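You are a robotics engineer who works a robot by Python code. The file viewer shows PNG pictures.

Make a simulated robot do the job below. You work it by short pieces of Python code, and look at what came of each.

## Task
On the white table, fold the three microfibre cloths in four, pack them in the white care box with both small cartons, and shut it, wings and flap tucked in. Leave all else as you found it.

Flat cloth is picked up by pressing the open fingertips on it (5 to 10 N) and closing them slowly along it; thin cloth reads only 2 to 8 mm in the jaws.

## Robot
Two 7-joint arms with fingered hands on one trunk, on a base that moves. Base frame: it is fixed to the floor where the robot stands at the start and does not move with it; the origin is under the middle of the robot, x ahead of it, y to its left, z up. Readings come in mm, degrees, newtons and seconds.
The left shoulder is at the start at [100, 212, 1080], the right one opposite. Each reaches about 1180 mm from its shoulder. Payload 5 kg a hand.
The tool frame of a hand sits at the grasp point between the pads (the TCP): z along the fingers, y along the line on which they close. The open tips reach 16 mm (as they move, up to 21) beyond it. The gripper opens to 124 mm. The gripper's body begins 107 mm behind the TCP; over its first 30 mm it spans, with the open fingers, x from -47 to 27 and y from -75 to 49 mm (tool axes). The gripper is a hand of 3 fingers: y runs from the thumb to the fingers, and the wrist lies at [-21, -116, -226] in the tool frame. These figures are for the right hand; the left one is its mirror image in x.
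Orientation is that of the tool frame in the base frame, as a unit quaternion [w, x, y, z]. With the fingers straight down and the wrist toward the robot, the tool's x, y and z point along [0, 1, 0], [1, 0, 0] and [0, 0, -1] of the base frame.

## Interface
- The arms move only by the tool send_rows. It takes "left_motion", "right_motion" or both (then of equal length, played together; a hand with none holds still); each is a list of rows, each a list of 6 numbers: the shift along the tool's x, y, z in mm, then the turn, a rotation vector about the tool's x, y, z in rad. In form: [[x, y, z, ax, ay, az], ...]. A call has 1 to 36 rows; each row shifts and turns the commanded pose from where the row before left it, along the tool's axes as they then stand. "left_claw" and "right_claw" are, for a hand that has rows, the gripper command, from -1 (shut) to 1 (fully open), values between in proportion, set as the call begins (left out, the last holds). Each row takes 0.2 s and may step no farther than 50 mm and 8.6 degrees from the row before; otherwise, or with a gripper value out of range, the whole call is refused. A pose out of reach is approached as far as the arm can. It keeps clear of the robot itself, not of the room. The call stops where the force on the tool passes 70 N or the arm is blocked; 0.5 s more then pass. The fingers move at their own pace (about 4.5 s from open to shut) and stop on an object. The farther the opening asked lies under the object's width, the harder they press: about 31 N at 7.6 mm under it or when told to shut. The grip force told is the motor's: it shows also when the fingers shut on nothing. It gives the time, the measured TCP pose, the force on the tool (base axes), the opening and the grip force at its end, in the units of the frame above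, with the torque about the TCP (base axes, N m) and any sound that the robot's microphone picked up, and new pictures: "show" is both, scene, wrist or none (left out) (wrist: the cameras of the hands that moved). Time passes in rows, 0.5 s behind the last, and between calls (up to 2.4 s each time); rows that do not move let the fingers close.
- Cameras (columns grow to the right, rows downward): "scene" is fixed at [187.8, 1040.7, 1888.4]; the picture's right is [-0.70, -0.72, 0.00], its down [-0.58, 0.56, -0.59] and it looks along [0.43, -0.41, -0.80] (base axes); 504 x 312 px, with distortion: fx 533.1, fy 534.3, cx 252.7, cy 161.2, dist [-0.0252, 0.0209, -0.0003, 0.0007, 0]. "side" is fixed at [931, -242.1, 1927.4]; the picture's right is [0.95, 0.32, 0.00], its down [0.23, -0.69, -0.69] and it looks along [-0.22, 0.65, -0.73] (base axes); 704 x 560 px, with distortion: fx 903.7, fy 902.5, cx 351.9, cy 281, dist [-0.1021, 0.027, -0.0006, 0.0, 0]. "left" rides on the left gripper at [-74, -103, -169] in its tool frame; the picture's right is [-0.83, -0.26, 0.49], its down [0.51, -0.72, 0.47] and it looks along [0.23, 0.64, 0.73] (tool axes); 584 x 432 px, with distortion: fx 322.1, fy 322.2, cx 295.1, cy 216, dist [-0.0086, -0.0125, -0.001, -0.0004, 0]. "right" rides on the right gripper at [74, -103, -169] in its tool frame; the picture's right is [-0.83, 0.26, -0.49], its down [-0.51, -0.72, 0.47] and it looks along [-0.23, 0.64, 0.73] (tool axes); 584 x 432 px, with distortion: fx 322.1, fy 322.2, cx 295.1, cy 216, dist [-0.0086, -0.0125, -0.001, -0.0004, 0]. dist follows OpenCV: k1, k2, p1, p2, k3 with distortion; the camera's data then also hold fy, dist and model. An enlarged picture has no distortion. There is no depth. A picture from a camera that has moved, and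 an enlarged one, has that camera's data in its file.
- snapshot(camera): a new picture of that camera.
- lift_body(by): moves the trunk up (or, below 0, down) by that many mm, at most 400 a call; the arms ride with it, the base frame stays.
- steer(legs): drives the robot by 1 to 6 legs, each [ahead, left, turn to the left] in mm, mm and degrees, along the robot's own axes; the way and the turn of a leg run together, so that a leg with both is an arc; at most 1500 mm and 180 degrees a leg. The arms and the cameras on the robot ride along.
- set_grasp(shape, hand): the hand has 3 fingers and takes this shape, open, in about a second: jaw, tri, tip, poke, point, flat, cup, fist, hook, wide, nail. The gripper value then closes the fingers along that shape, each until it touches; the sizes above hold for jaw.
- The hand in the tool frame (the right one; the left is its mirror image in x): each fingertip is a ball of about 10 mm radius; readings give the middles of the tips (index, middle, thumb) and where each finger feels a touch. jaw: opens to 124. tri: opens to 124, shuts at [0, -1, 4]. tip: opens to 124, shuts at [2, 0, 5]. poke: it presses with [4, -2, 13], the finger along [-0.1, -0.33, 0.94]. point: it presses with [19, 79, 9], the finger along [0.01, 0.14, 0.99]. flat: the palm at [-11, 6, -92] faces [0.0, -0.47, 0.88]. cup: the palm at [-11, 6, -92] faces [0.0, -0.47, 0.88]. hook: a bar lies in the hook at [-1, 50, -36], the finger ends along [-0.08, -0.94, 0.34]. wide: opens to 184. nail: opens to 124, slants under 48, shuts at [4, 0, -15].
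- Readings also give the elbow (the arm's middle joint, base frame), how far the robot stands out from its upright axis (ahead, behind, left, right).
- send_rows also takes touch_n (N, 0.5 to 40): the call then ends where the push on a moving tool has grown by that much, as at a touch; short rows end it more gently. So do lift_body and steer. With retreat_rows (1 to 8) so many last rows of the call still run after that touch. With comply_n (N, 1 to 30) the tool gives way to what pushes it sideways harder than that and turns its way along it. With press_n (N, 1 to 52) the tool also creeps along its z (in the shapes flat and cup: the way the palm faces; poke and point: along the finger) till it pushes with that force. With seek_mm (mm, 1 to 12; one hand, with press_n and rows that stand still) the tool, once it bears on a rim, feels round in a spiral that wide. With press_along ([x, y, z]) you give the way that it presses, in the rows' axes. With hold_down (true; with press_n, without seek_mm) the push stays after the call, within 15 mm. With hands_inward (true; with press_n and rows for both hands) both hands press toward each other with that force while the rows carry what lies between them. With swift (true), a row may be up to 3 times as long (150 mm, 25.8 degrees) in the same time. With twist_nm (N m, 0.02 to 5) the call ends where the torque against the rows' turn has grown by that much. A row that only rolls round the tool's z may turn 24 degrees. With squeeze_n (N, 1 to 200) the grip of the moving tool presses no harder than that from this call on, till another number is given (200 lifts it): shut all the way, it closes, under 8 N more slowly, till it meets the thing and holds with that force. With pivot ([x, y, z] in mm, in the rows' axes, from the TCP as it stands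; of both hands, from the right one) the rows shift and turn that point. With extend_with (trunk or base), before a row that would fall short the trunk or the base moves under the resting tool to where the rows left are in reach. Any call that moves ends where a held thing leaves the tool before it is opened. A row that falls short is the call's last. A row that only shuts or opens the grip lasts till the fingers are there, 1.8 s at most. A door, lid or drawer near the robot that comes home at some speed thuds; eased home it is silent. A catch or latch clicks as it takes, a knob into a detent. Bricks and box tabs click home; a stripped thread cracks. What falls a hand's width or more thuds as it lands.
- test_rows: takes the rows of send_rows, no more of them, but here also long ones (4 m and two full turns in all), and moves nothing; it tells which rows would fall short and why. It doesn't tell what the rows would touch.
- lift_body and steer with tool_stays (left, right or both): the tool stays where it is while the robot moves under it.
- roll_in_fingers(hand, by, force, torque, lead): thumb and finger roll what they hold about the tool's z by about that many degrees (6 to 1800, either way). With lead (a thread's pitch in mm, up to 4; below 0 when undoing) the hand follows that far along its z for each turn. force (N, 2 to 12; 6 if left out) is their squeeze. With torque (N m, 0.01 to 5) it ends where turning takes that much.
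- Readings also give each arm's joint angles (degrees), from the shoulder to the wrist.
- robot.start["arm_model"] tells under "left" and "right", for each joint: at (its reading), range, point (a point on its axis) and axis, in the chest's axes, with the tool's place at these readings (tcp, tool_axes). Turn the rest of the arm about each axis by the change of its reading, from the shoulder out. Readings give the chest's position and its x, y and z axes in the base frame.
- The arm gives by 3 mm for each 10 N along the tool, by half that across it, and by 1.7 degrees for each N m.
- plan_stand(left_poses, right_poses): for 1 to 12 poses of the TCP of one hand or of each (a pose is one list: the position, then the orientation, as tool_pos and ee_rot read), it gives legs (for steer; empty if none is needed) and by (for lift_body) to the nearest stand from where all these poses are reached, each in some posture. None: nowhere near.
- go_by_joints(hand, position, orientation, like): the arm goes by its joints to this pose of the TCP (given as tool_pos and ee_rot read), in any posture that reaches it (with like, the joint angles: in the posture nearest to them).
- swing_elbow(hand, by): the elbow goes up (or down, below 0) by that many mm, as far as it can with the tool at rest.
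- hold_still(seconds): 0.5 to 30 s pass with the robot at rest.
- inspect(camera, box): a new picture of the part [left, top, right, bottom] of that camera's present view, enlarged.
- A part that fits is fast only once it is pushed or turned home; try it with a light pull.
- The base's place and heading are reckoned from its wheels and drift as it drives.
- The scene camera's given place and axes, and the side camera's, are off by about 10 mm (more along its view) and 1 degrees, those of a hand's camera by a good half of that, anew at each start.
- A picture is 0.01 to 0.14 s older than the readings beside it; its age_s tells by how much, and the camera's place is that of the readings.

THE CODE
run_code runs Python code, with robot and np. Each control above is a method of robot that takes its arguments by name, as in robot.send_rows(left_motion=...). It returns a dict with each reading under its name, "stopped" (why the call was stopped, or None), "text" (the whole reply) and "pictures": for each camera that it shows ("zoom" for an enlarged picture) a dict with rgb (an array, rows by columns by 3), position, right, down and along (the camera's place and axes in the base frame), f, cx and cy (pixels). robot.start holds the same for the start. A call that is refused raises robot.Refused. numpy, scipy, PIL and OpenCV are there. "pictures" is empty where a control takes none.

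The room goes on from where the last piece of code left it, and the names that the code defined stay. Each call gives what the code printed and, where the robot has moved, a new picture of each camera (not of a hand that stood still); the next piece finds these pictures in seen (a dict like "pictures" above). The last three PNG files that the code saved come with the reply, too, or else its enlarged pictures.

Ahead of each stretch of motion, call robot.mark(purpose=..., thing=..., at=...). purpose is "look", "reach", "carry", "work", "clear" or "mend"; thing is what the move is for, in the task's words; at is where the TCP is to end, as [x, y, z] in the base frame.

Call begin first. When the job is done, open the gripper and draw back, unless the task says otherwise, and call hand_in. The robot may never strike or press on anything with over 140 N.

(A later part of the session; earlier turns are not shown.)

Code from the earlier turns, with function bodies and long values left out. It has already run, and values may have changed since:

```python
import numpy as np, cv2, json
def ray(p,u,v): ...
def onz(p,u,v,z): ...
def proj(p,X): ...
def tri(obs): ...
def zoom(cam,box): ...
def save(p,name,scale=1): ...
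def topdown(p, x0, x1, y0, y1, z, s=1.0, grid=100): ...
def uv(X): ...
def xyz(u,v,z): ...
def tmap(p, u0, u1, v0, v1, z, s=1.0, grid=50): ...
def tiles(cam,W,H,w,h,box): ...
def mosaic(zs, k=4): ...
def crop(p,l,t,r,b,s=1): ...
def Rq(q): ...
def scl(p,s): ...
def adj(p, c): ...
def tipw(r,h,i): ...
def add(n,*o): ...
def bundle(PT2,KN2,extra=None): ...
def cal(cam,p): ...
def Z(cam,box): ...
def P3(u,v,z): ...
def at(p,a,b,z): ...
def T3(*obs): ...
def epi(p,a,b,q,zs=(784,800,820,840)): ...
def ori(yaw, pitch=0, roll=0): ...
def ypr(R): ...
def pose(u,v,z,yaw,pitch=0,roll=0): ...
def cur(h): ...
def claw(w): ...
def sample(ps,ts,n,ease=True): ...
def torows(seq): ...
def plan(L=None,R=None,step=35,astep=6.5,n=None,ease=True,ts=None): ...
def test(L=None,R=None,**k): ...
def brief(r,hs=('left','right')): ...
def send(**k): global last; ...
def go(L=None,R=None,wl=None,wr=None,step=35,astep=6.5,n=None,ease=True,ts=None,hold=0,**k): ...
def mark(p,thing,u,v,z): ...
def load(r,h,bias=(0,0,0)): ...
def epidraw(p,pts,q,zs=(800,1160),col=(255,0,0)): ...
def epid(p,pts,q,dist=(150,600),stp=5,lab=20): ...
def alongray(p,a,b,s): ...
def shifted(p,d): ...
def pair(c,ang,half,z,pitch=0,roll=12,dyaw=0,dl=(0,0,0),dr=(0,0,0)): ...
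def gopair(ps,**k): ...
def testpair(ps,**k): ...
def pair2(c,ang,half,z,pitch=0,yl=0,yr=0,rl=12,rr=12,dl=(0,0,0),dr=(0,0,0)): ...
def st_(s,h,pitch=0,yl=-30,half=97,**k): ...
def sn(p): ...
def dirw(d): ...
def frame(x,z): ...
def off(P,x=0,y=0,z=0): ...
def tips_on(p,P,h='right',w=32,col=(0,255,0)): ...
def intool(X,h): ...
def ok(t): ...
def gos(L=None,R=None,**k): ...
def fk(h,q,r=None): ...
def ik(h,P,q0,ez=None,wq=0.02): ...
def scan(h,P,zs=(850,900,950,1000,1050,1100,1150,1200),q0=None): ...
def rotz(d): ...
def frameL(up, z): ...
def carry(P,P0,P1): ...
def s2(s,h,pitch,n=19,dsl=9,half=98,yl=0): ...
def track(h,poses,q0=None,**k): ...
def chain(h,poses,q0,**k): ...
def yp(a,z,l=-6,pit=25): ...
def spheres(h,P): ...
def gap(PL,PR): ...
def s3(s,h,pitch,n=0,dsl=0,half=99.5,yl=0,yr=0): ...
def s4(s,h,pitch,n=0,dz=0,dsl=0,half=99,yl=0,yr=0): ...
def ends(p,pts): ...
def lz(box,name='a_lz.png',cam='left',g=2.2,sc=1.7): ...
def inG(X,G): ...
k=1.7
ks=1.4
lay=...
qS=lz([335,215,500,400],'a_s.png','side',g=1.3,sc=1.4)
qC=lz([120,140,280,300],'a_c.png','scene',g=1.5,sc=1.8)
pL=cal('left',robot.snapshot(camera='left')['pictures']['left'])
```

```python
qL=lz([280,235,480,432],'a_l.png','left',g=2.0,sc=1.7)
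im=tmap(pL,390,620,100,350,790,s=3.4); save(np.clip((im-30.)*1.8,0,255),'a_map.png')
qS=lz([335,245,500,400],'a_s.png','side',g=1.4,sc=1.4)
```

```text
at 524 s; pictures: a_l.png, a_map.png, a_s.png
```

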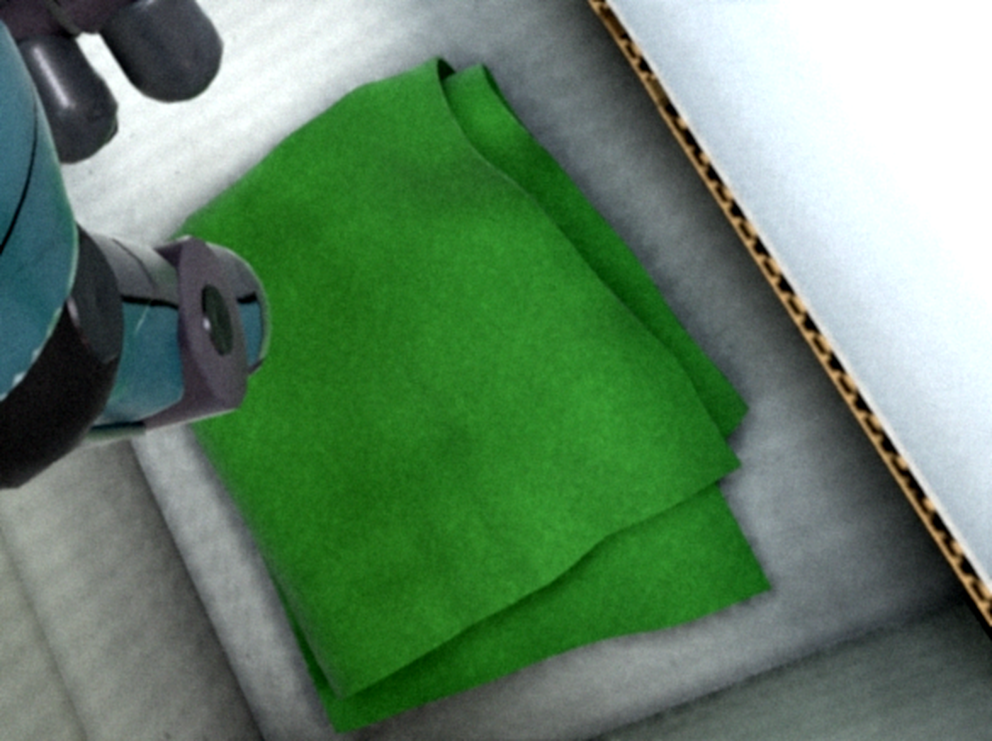

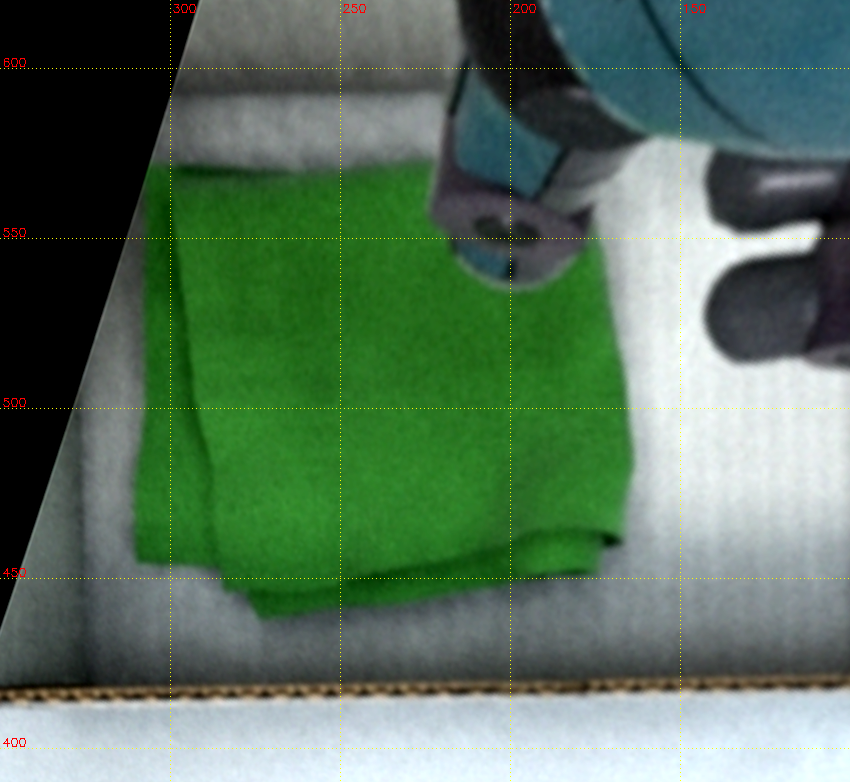

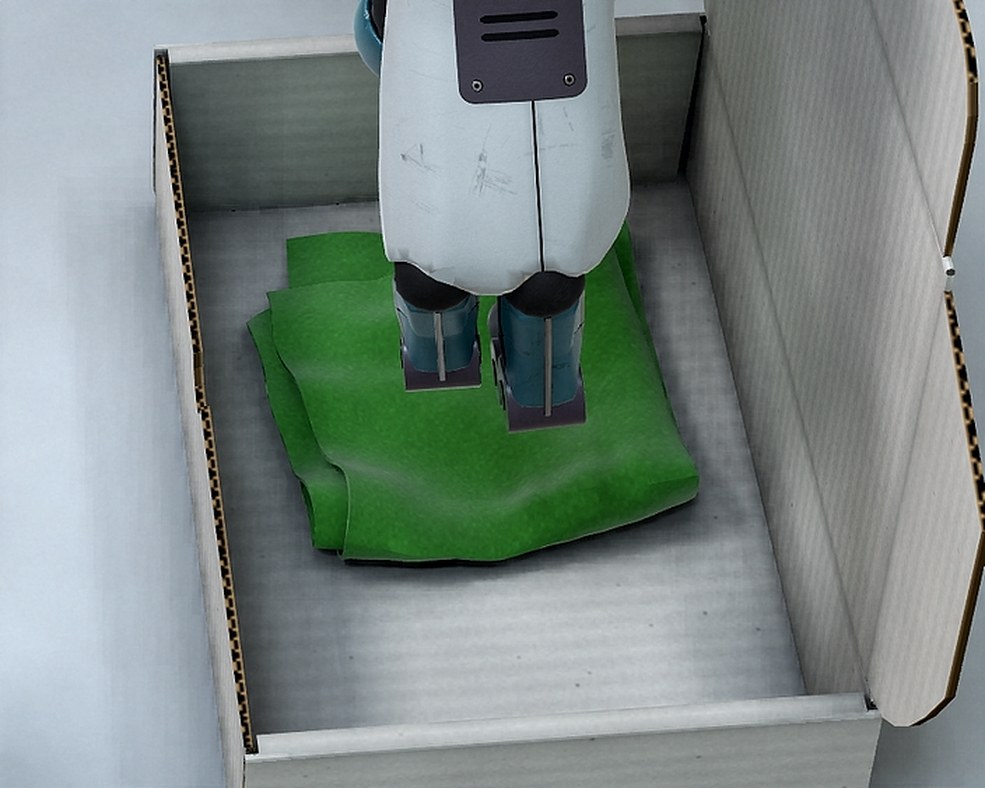

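```python
qSr=lz([200,125,300,200],'a_r.png','side',g=1.3,sc=1.4)
qSg=lz([132,180,232,255],'a_g.png','side',g=1.6,sc=1.4)
pS=cal('side',robot.snapshot(camera='side')['pictures']['side'])
qq=Z('side',[120,120,320,280]); im=tmap(qq,0,360,400,800,788,s=2.2); save(im,'a_map.png')
```

```text
at 524 s; pictures: a_r.png, a_g.png, a_map.png
```

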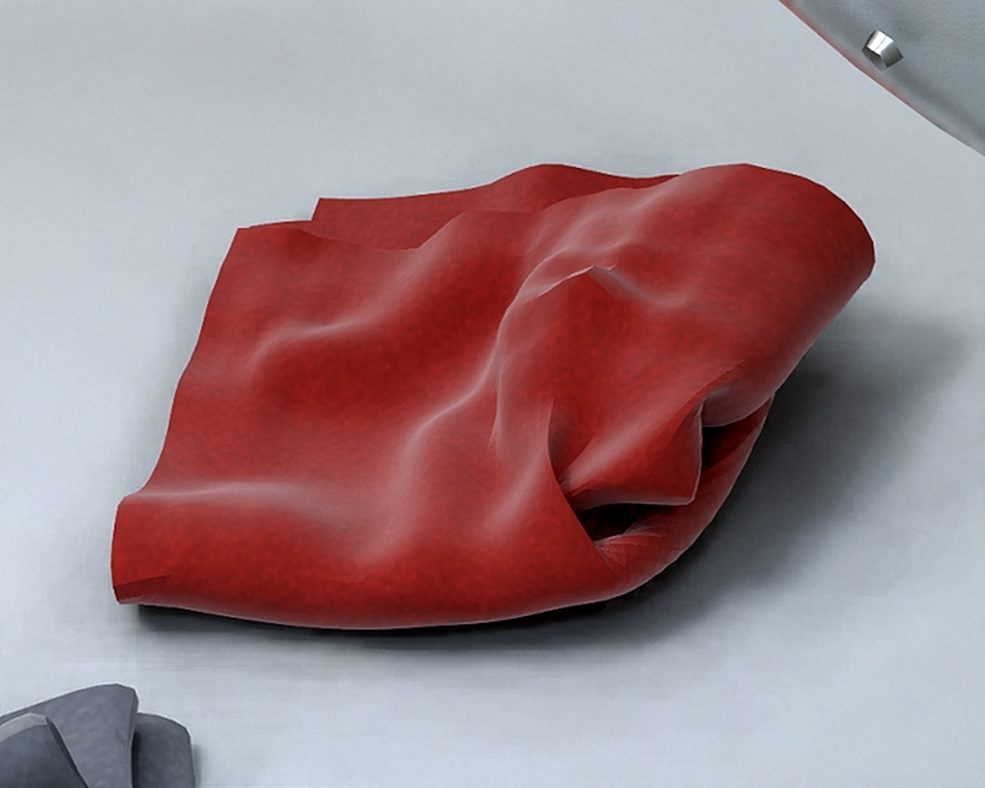

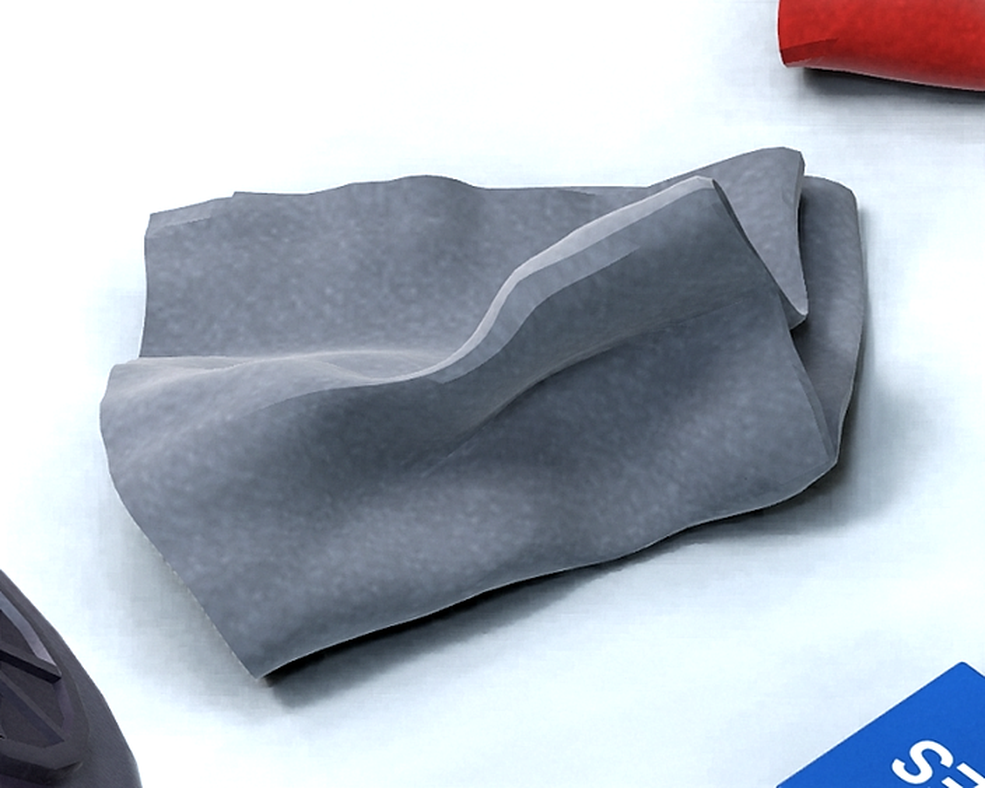

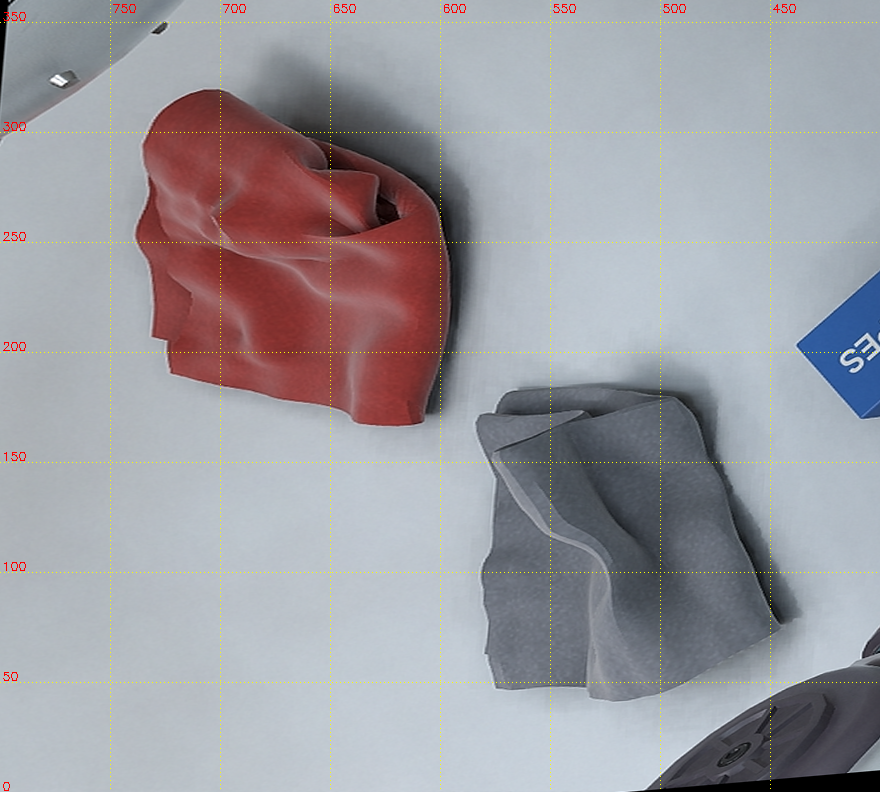

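```python
mark('reach','grey cloth',153,538,795)
r=gos(L=[pose(380,300,960,-62,-12,2),pose(230,470,920,-22,-3,0),pose(153,538,858,0,-0.5,0)],wl=43,step=34,hold=1)
qSg=lz([120,160,250,260],'a_g.png','side',g=1.6,sc=1.4)
im=tips_on(qSg,cur('left'),'left',43,col=(255,0,0)); save(np.clip((im-30.)*1.6,0,255),'a_g.png',1.4)
qL=lz([170,200,470,432],'a_l.png','left',g=1.9,sc=1.7)
im=tips_on(qL,pose(153,538,793,0,-0.5,0),'left',43,col=(255,0,0)); save(np.clip((im-30.)*1.9,0,255),'a_l.png',1.7)
```

```text
20 rows: every row is in reach
left fingertips at the last pose, as now bent (base frame): [[290.0, 850.0, 855.0], [280.0, 871.0, 855.0], [243.0, 838.0, 856.0]]
t 528.4 stopped None
left uvz [152.5 537.9 860.3] ypr [-0.  -0.6  0. ] F [-0.5, 0.0, -0.1] w 40.9 g 0.0 elb [-358.  724. 1191.] q [128, 91, -115, 128, 57, -46, 38]
  > left joints allow a turn about the tool's z of: [210.0, -130.0]
at 528 s; pictures: scene, left, side, a_g.png, a_l.png
```

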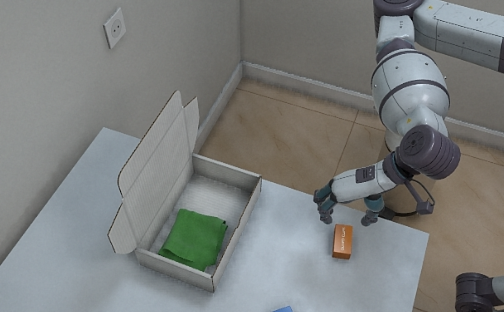

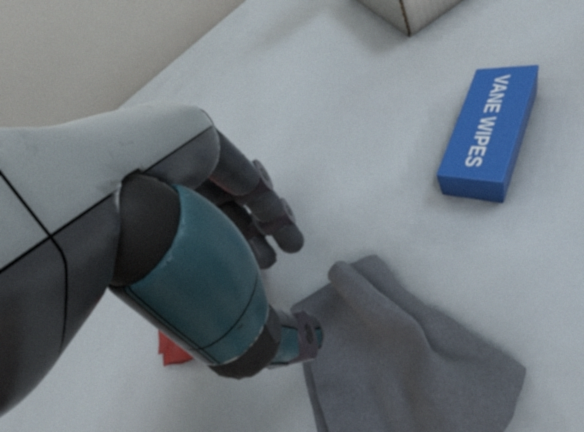

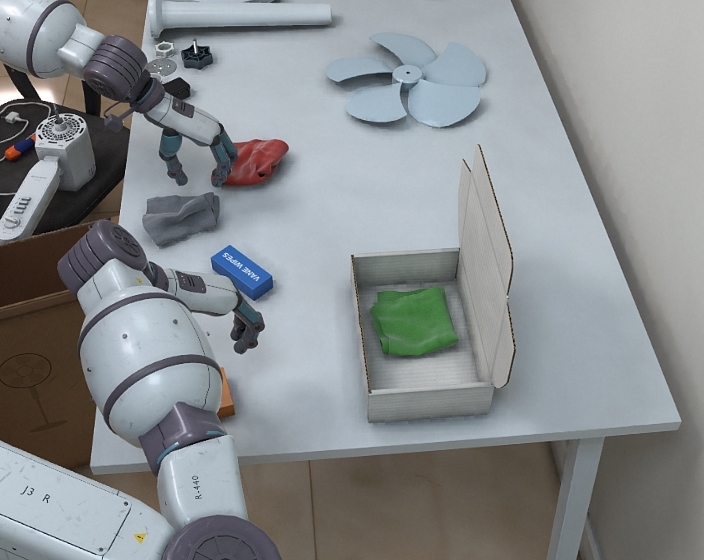

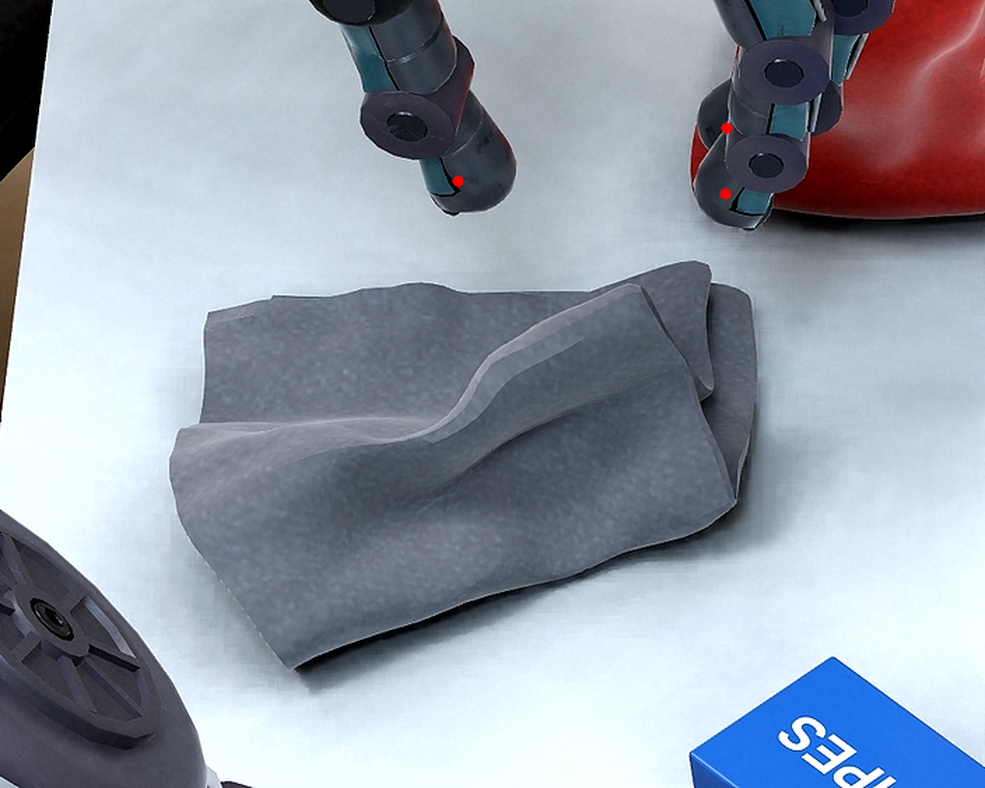

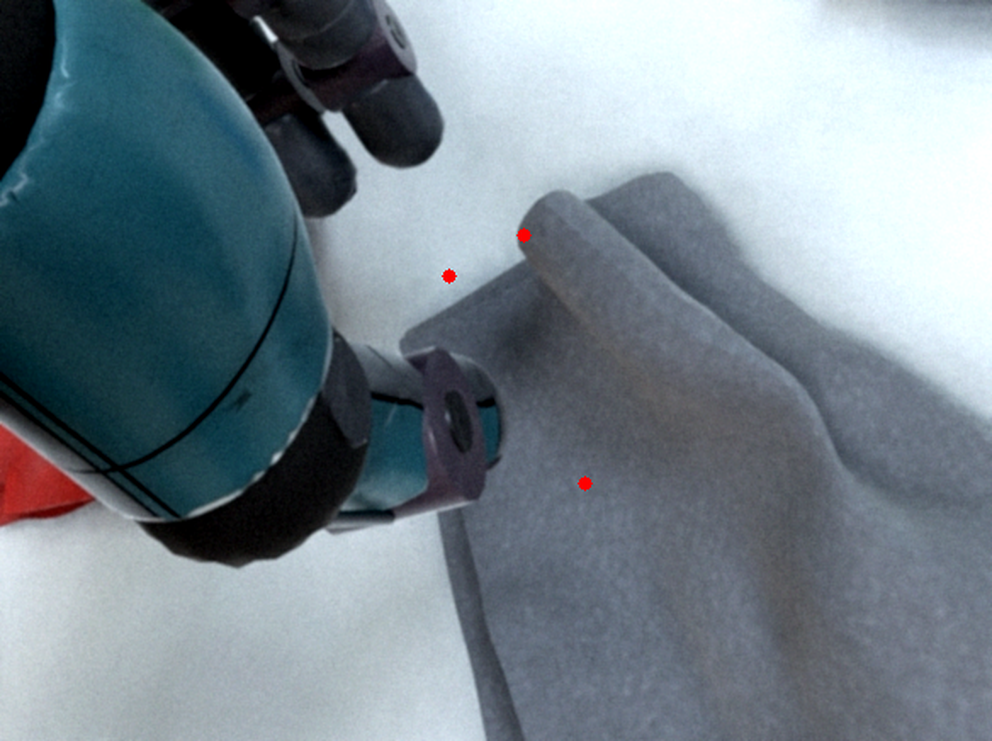

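```python
print('apex end',T3((qL,555/k,200/k),(qSg,635/ks,288/ks)))
print('apex mid',T3((qL,790/k,385/k),(qSg,490/ks,357/ks)))
print('top end corner',T3((qL,404/k,338/k),(qSg,705/ks,263/ks)))
print('crease corner',T3((qL,665/k,172/k),(qSg,735/ks,503/ks)))
im=tmap(cal('left',seen['left']),20,230,420,620,790,s=4); save(np.clip((im-30.)*2.0,0,255),'a_map.png')
```

```text
apex end (array([159.9, 507.4, 844. ]), [2.4, 2.4])
apex mid (array([117.6, 486.7, 838.6]), [11.1, 11.1])
top end corner (array([171.1, 568.9, 797.9]), [1.7, 1.7])
crease corner (array([179.5, 488.7, 791.7]), [0.5, 0.5])
at 528 s; pictures: a_map.png
```

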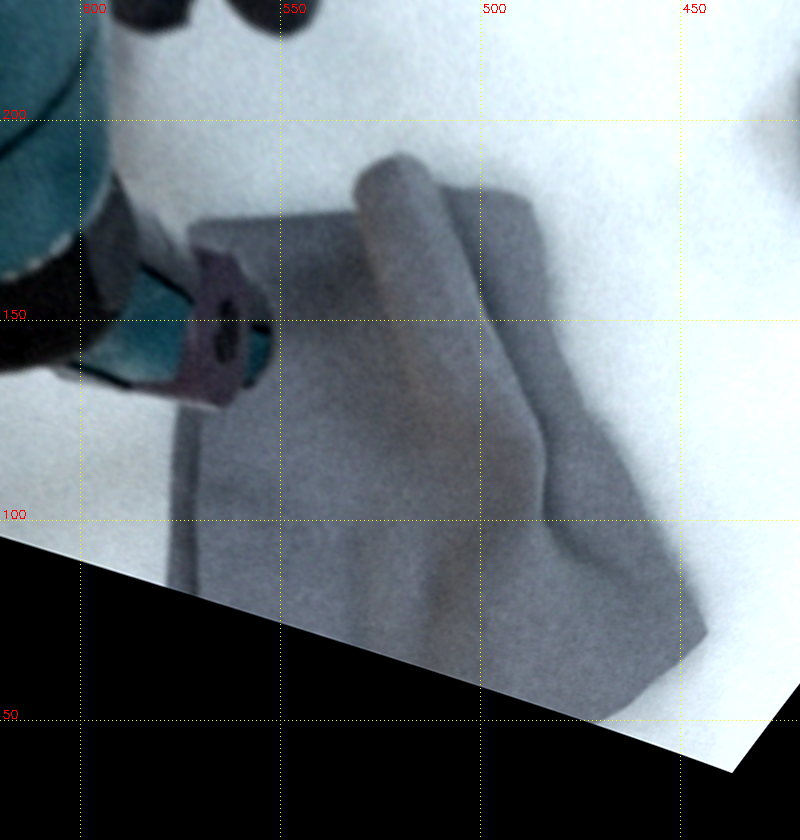

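```python
mark('reach','grey cloth',110,487,795)
r=gos(L=[pose(128,512,868,-45,-0.5,0),pose(110,488,862,-90,-0.5,0)],wl=48,astep=7.5,hold=1)
qSg=lz([120,160,250,260],'a_g.png','side',g=1.6,sc=1.4)
im=tips_on(qSg,cur('left'),'left',46,col=(255,0,0)); save(np.clip((im-30.)*1.6,0,255),'a_g.png',1.4)
qL=lz([170,170,470,432],'a_l.png','left',g=1.9,sc=1.7)
im=tips_on(qL,pose(110,488,793,-90,-0.5,0),'left',46,col=(255,0,0)); save(np.clip((im-30.)*1.9,0,255),'a_l.png',1.7)
im=tmap(cal('left',seen['left']),20,230,420,620,785,s=4); save(np.clip((im-30.)*2.0,0,255),'a_map.png')
```

```text
16 rows: every row is in reach
left fingertips at the last pose, as now bent (base frame): [[252.0, 754.0, 856.0], [273.0, 763.0, 856.0], [234.0, 815.0, 858.0]]
t 531.9 stopped None
left uvz [110.  487.6 861.9] ypr [-89.8  -0.4  -0. ] F [-0.3, 0.2, -0.2] w 46.7 g 0.1 elb [-276.  729. 1207.] q [130, 81, -116, 114, 122, -65, -81]
  > left joints allow a turn about the tool's z of: [130.0, -200.0]
at 532 s; pictures: scene, left, side, a_g.png, a_l.png, a_map.png
```

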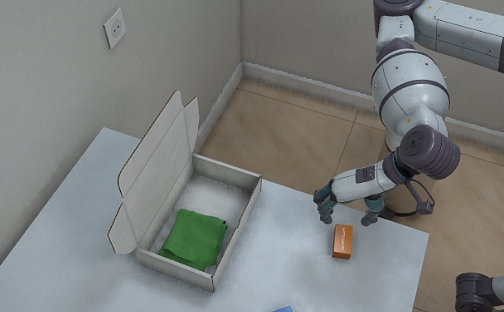

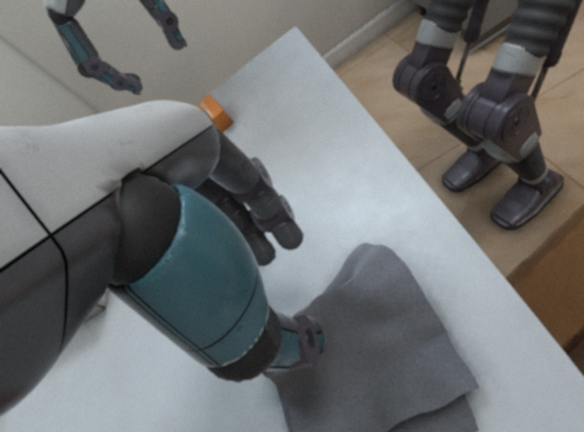

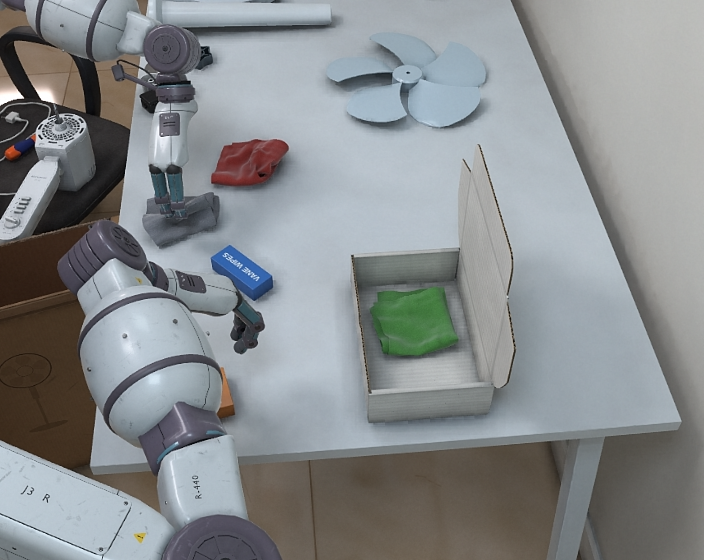

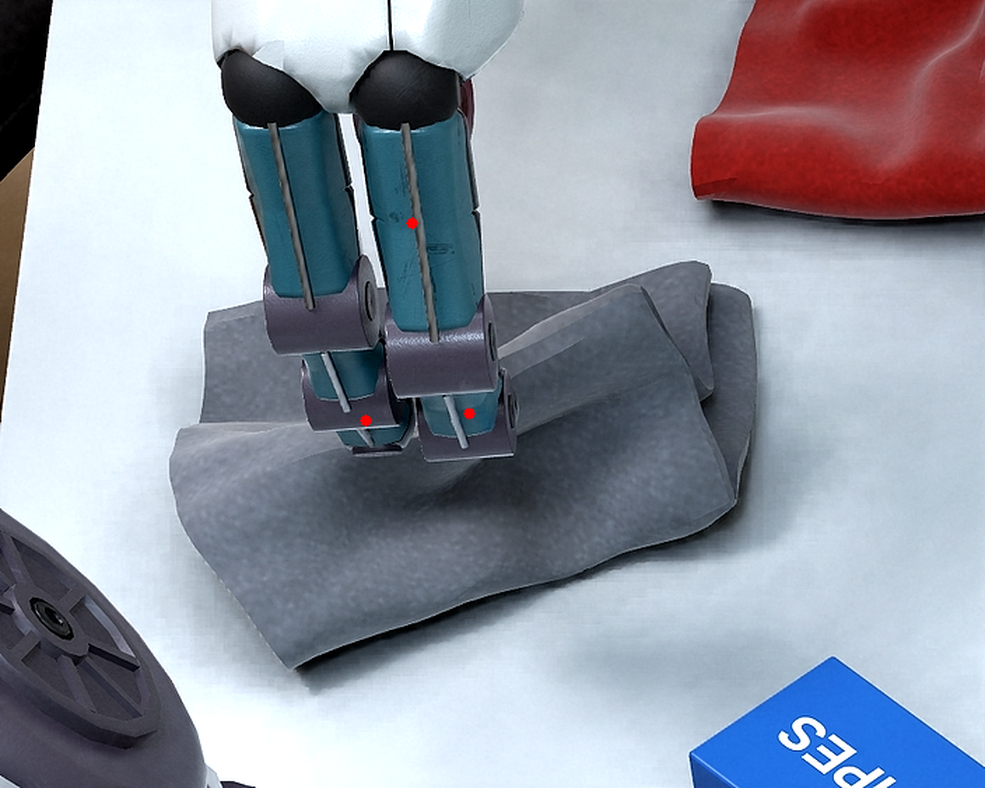

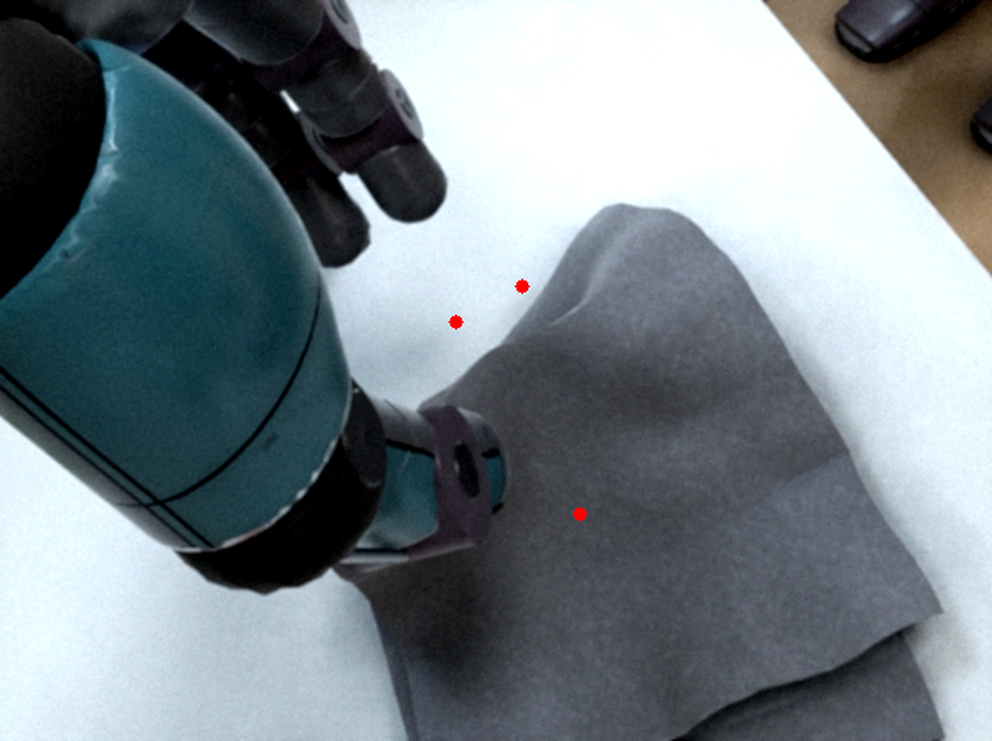

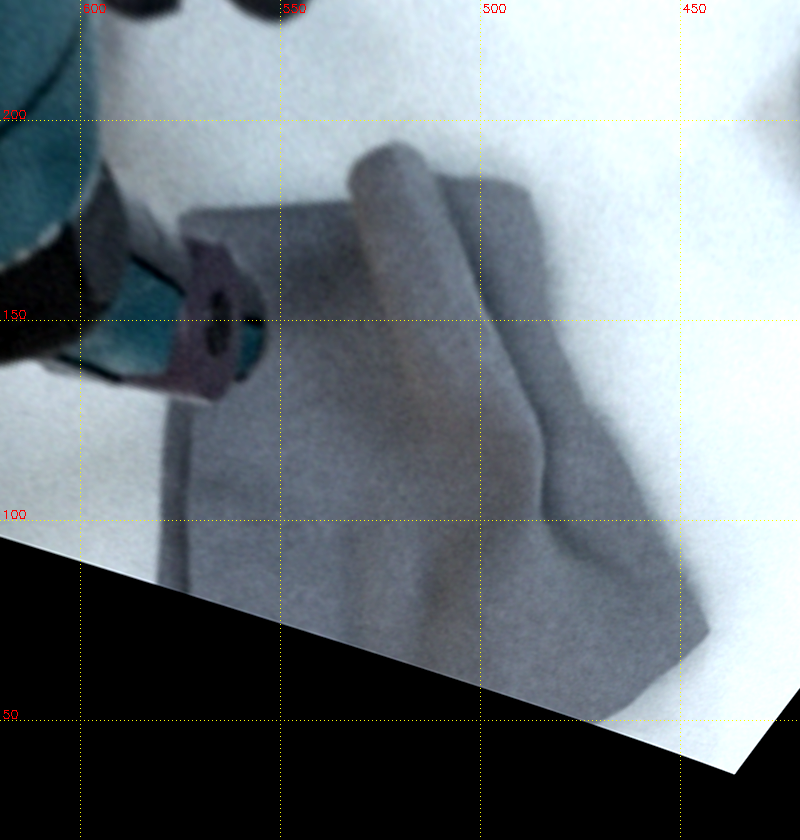

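```python
r=go(L=[pose(108,489,803,-90,-0.5,0)],step=16)
r=send(left_motion=[[0.]*6]*7,press_n=9)
print(load(r,'left'))
r=send(left_motion=[[0.]*6]*11,left_claw=-1,press_n=10)
print(r['left_fingertips'])
qSg=lz([120,160,250,260],'a_g.png','side',g=1.6,sc=1.4)
qL=lz([170,170,470,432],'a_l.png','left',g=1.9,sc=1.7)
```

```text
t 533.4 stopped None
left uvz [108.3 490.2 803.2] ypr [-90.3  -0.5  -0.1] F [-0.5, 0.1, -0.1] w 46.7 g 0.1 elb [-258.  729. 1202.] q [128, 79, -121, 112, 122, -59, -86]
  > left joints allow a turn about the tool's z of: [130.0, -210.0]
t 535.1 stopped None
left uvz [108.6 489.4 791.7] ypr [-90.3  -1.1  -0. ] F [-1.2, 0.8, 9.7] w 48.4 g 0.1 elb [-254.  728. 1200.] q [126, 78, -121, 112, 121, -58, -86]
  > left_mean force: [-0.61, 0.26, 3.6]
  > left_touch: [[-14.0, 34.8, 15.7], -, -]
  > right_mean force: [-0.13, -0.38, -0.21]
  > left joints allow a turn about the tool's z of: [130.0, -210.0]
[  8.2 -14.2]
t 539.4 stopped None
left uvz [108.9 489.9 791.6] ypr [-90.3  -1.1   0.1] F [0.2, -0.1, 9.6] w 0.0 g 30.8 elb [-254.  728. 1199.] q [126, 78, -121, 111, 121, -58, -86]
  > left_mean force: [-0.15, 0.59, 9.55]
  > right_mean force: [-0.15, -0.32, -0.23]
  > left joints allow a turn about the tool's z of: [130.0, -210.0]
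[[-8.5, 1.7, 4.9], [13.4, 2.2, 3.7], [-0.4, -18.3, 2.2]]
at 539 s; pictures: scene, left, side, a_g.png, a_l.png
```

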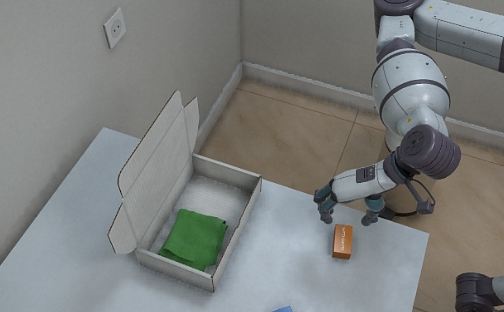

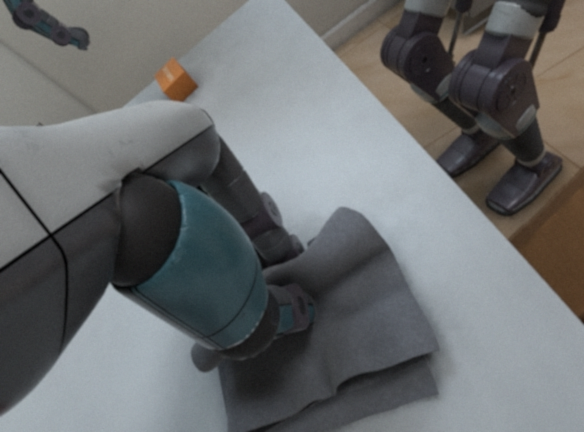

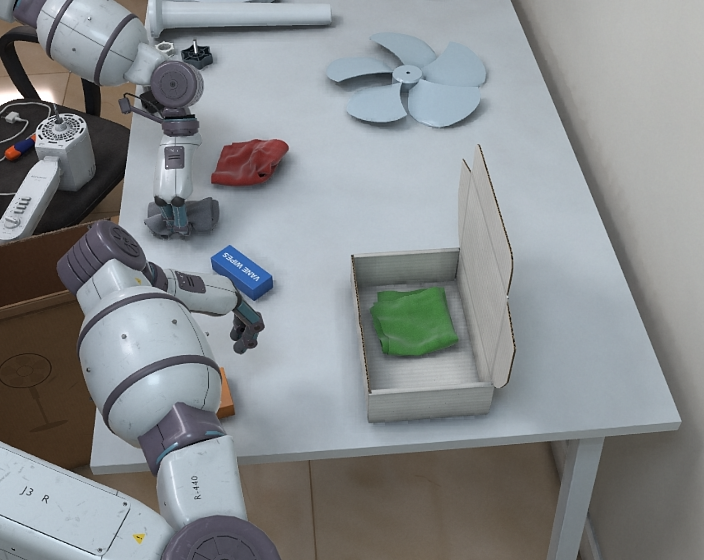

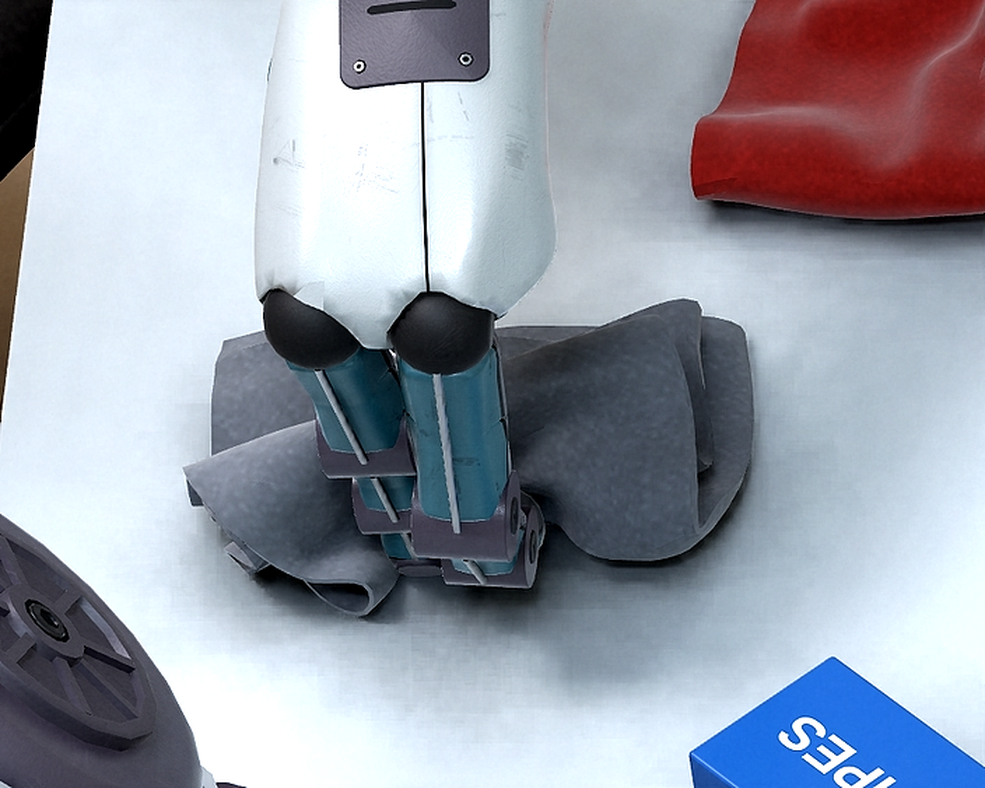

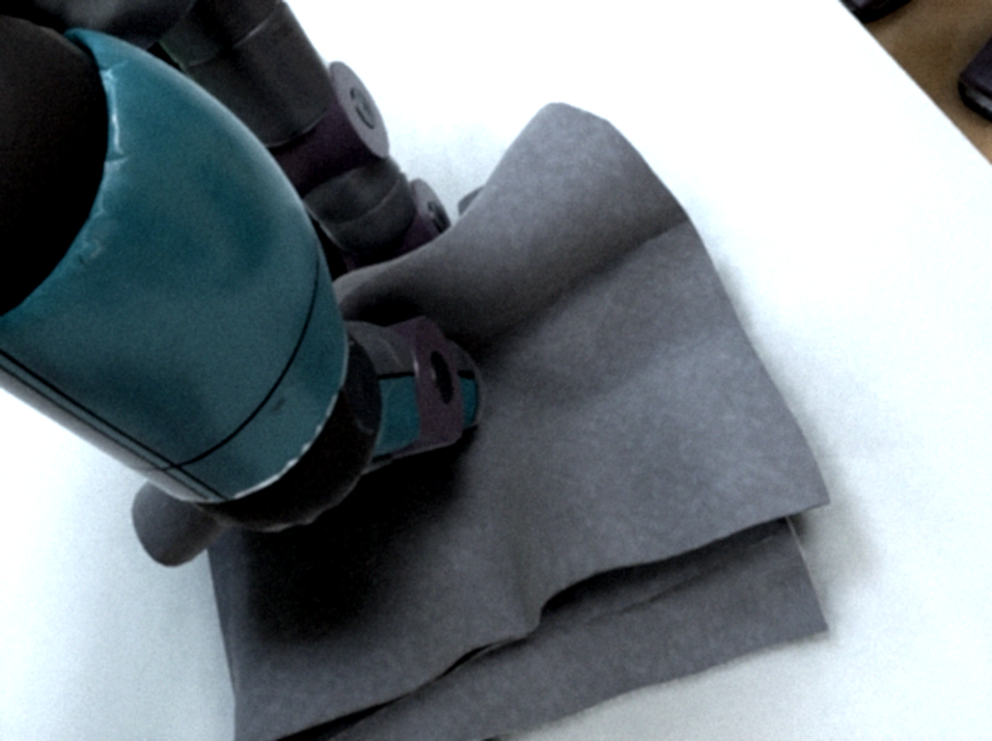

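```python
mark('carry','grey cloth',503,235,830)
r=gos(L=[pose(112,478,838,-90,-12,0)],step=12,hold=2)
print(r['left_fingertips'])
qSg=lz([120,160,250,260],'a_g.png','side',g=1.6,sc=1.4)
qL=lz([170,170,470,432],'a_l.png','left',g=1.9,sc=1.7)
```

```text
6 rows: every row is in reach
left fingertips at the last pose, as now bent (base frame): [[245.0, 773.0, 828.0], [265.0, 781.0, 829.0], [245.0, 794.0, 834.0]]
t 541.1 stopped None
left uvz [112.1 478.6 833.8] ypr [-89.9 -11.7  -0.2] F [-0.5, 0.6, -0.2] w 0.0 g 30.6 elb [-248.  727. 1212.] q [131, 78, -119, 119, 108, -62, -69]
  > left_mean force: [-0.61, 0.59, -0.01]
  > right_mean force: [-0.05, -0.48, -0.31]
  > left joints allow a turn about the tool's z of: [150.0, -190.0]
[[-8.5, 1.7, 4.9], [13.4, 2.2, 3.7], [-0.4, -18.3, 2.2]]
at 541 s; pictures: scene, left, side, a_g.png, a_l.png
```

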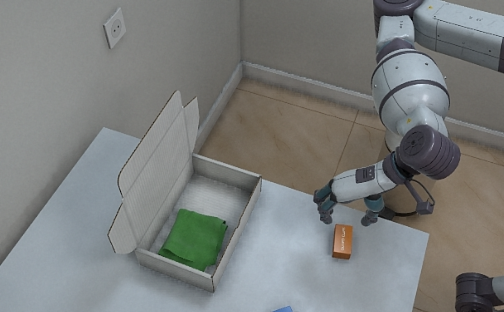

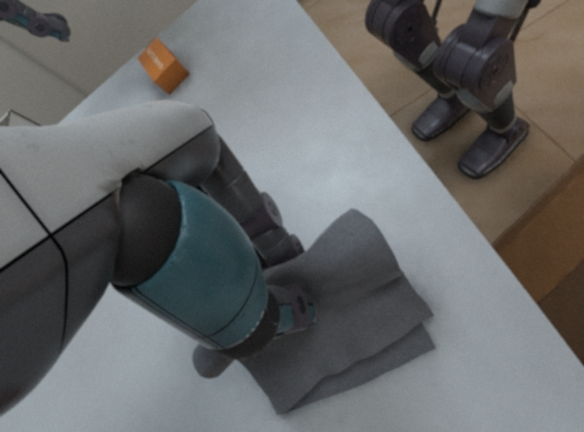

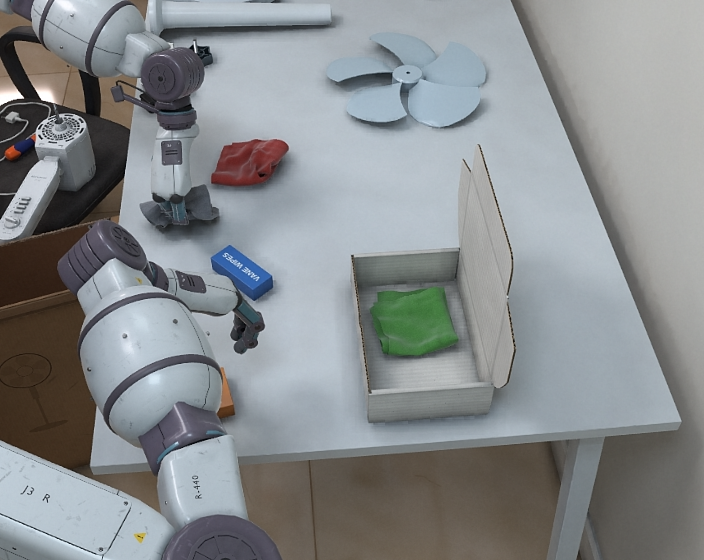

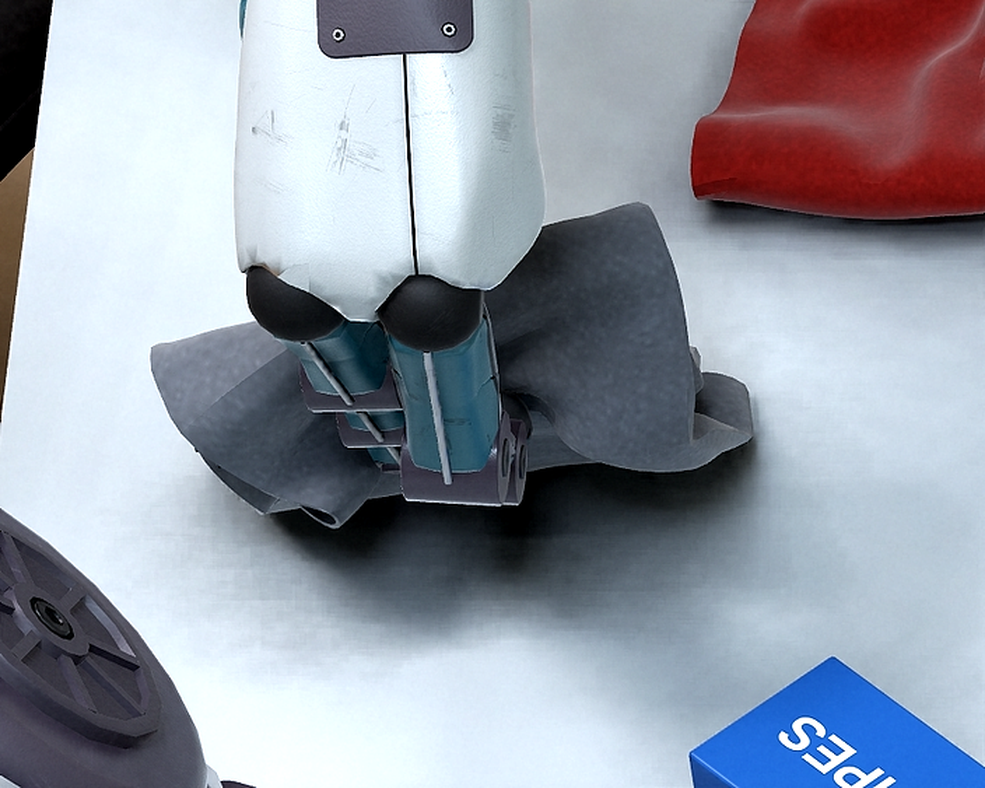

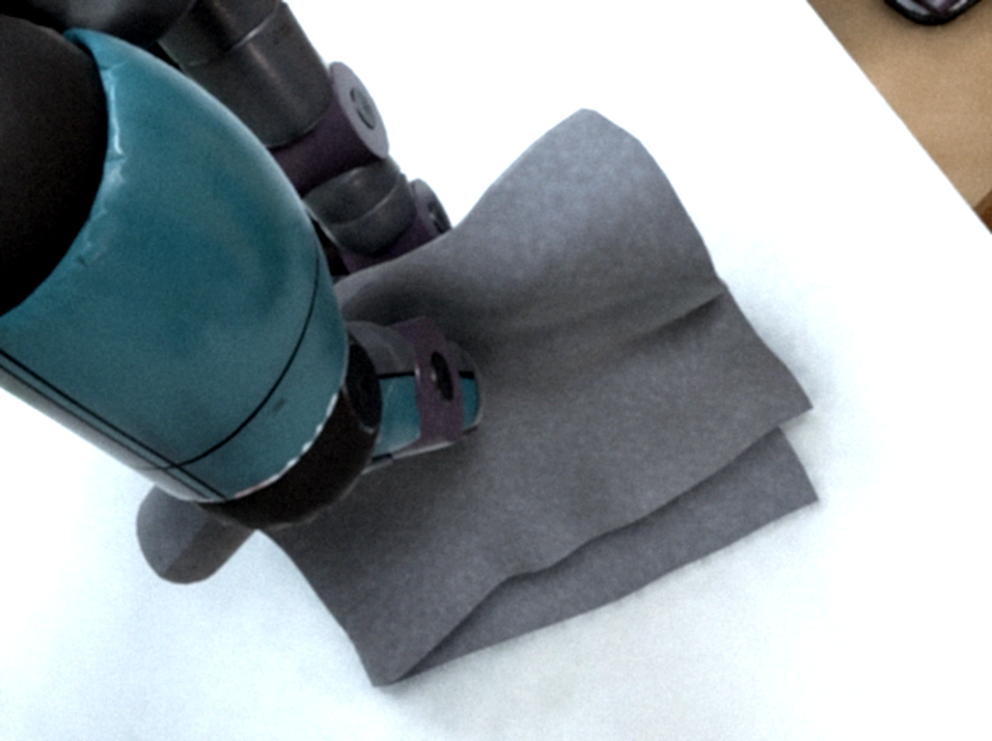

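```python
ends(qL,dict(bot=(818/k,499/k,781),top=(812/k,408/k,788),far=(375/k,686/k,783),mid=(610/k,600/k,781)))
print(uv(cur('left')[0]))
path=[pose(150,465,905,-90,-16,1),pose(330,440,935,-90,-20,3),pose(470,410,925,-90,-28,4),pose(500,352,900,-90,-38,4)]
r=gos(L=path,step=28,hold=2)
print(r['left_fingertips'])
qS=lz([335,170,500,370],'a_s.png','side',g=1.4,sc=1.4)
qL=lz([170,170,470,432],'a_l.png','left',g=1.9,sc=1.7)
qR=lz([120,0,330,130],'a_r.png','right',g=1.5,sc=1.7)
```

```text
bot [ 56.3 545.2 781. ]
top [ 47.1 528.3 788. ]
far [175.8 543.4 783. ]
mid [110.3 546.9 781. ]
[112.1 478.6 833.8]
23 rows: every row is in reach
left fingertips at the last pose, as now bent (base frame): [[650.0, 818.0, 895.0], [670.0, 825.0, 897.0], [652.0, 834.0, 909.0]]
t 546.2 stopped None
left uvz [499.6 352.5 900.2] ypr [-89.8 -38.    4.1] F [-1.1, 1.5, 0.1] w 0.0 g 31.3 elb [ 122.  489. 1272.] q [130, 23, -117, 69, 105, -70, -61]
  > left_mean force: [-0.85, 1.53, 0.13]
  > right_mean force: [-0.2, -0.37, -0.3]
  > left joints allow a turn about the tool's z of: [110.0, -220.0]
[[-8.5, 1.7, 4.9], [13.4, 2.2, 3.7], [0.2, -18.2, 2.8]]
at 546 s; pictures: scene, left, side, a_s.png, a_l.png, a_r.png
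```

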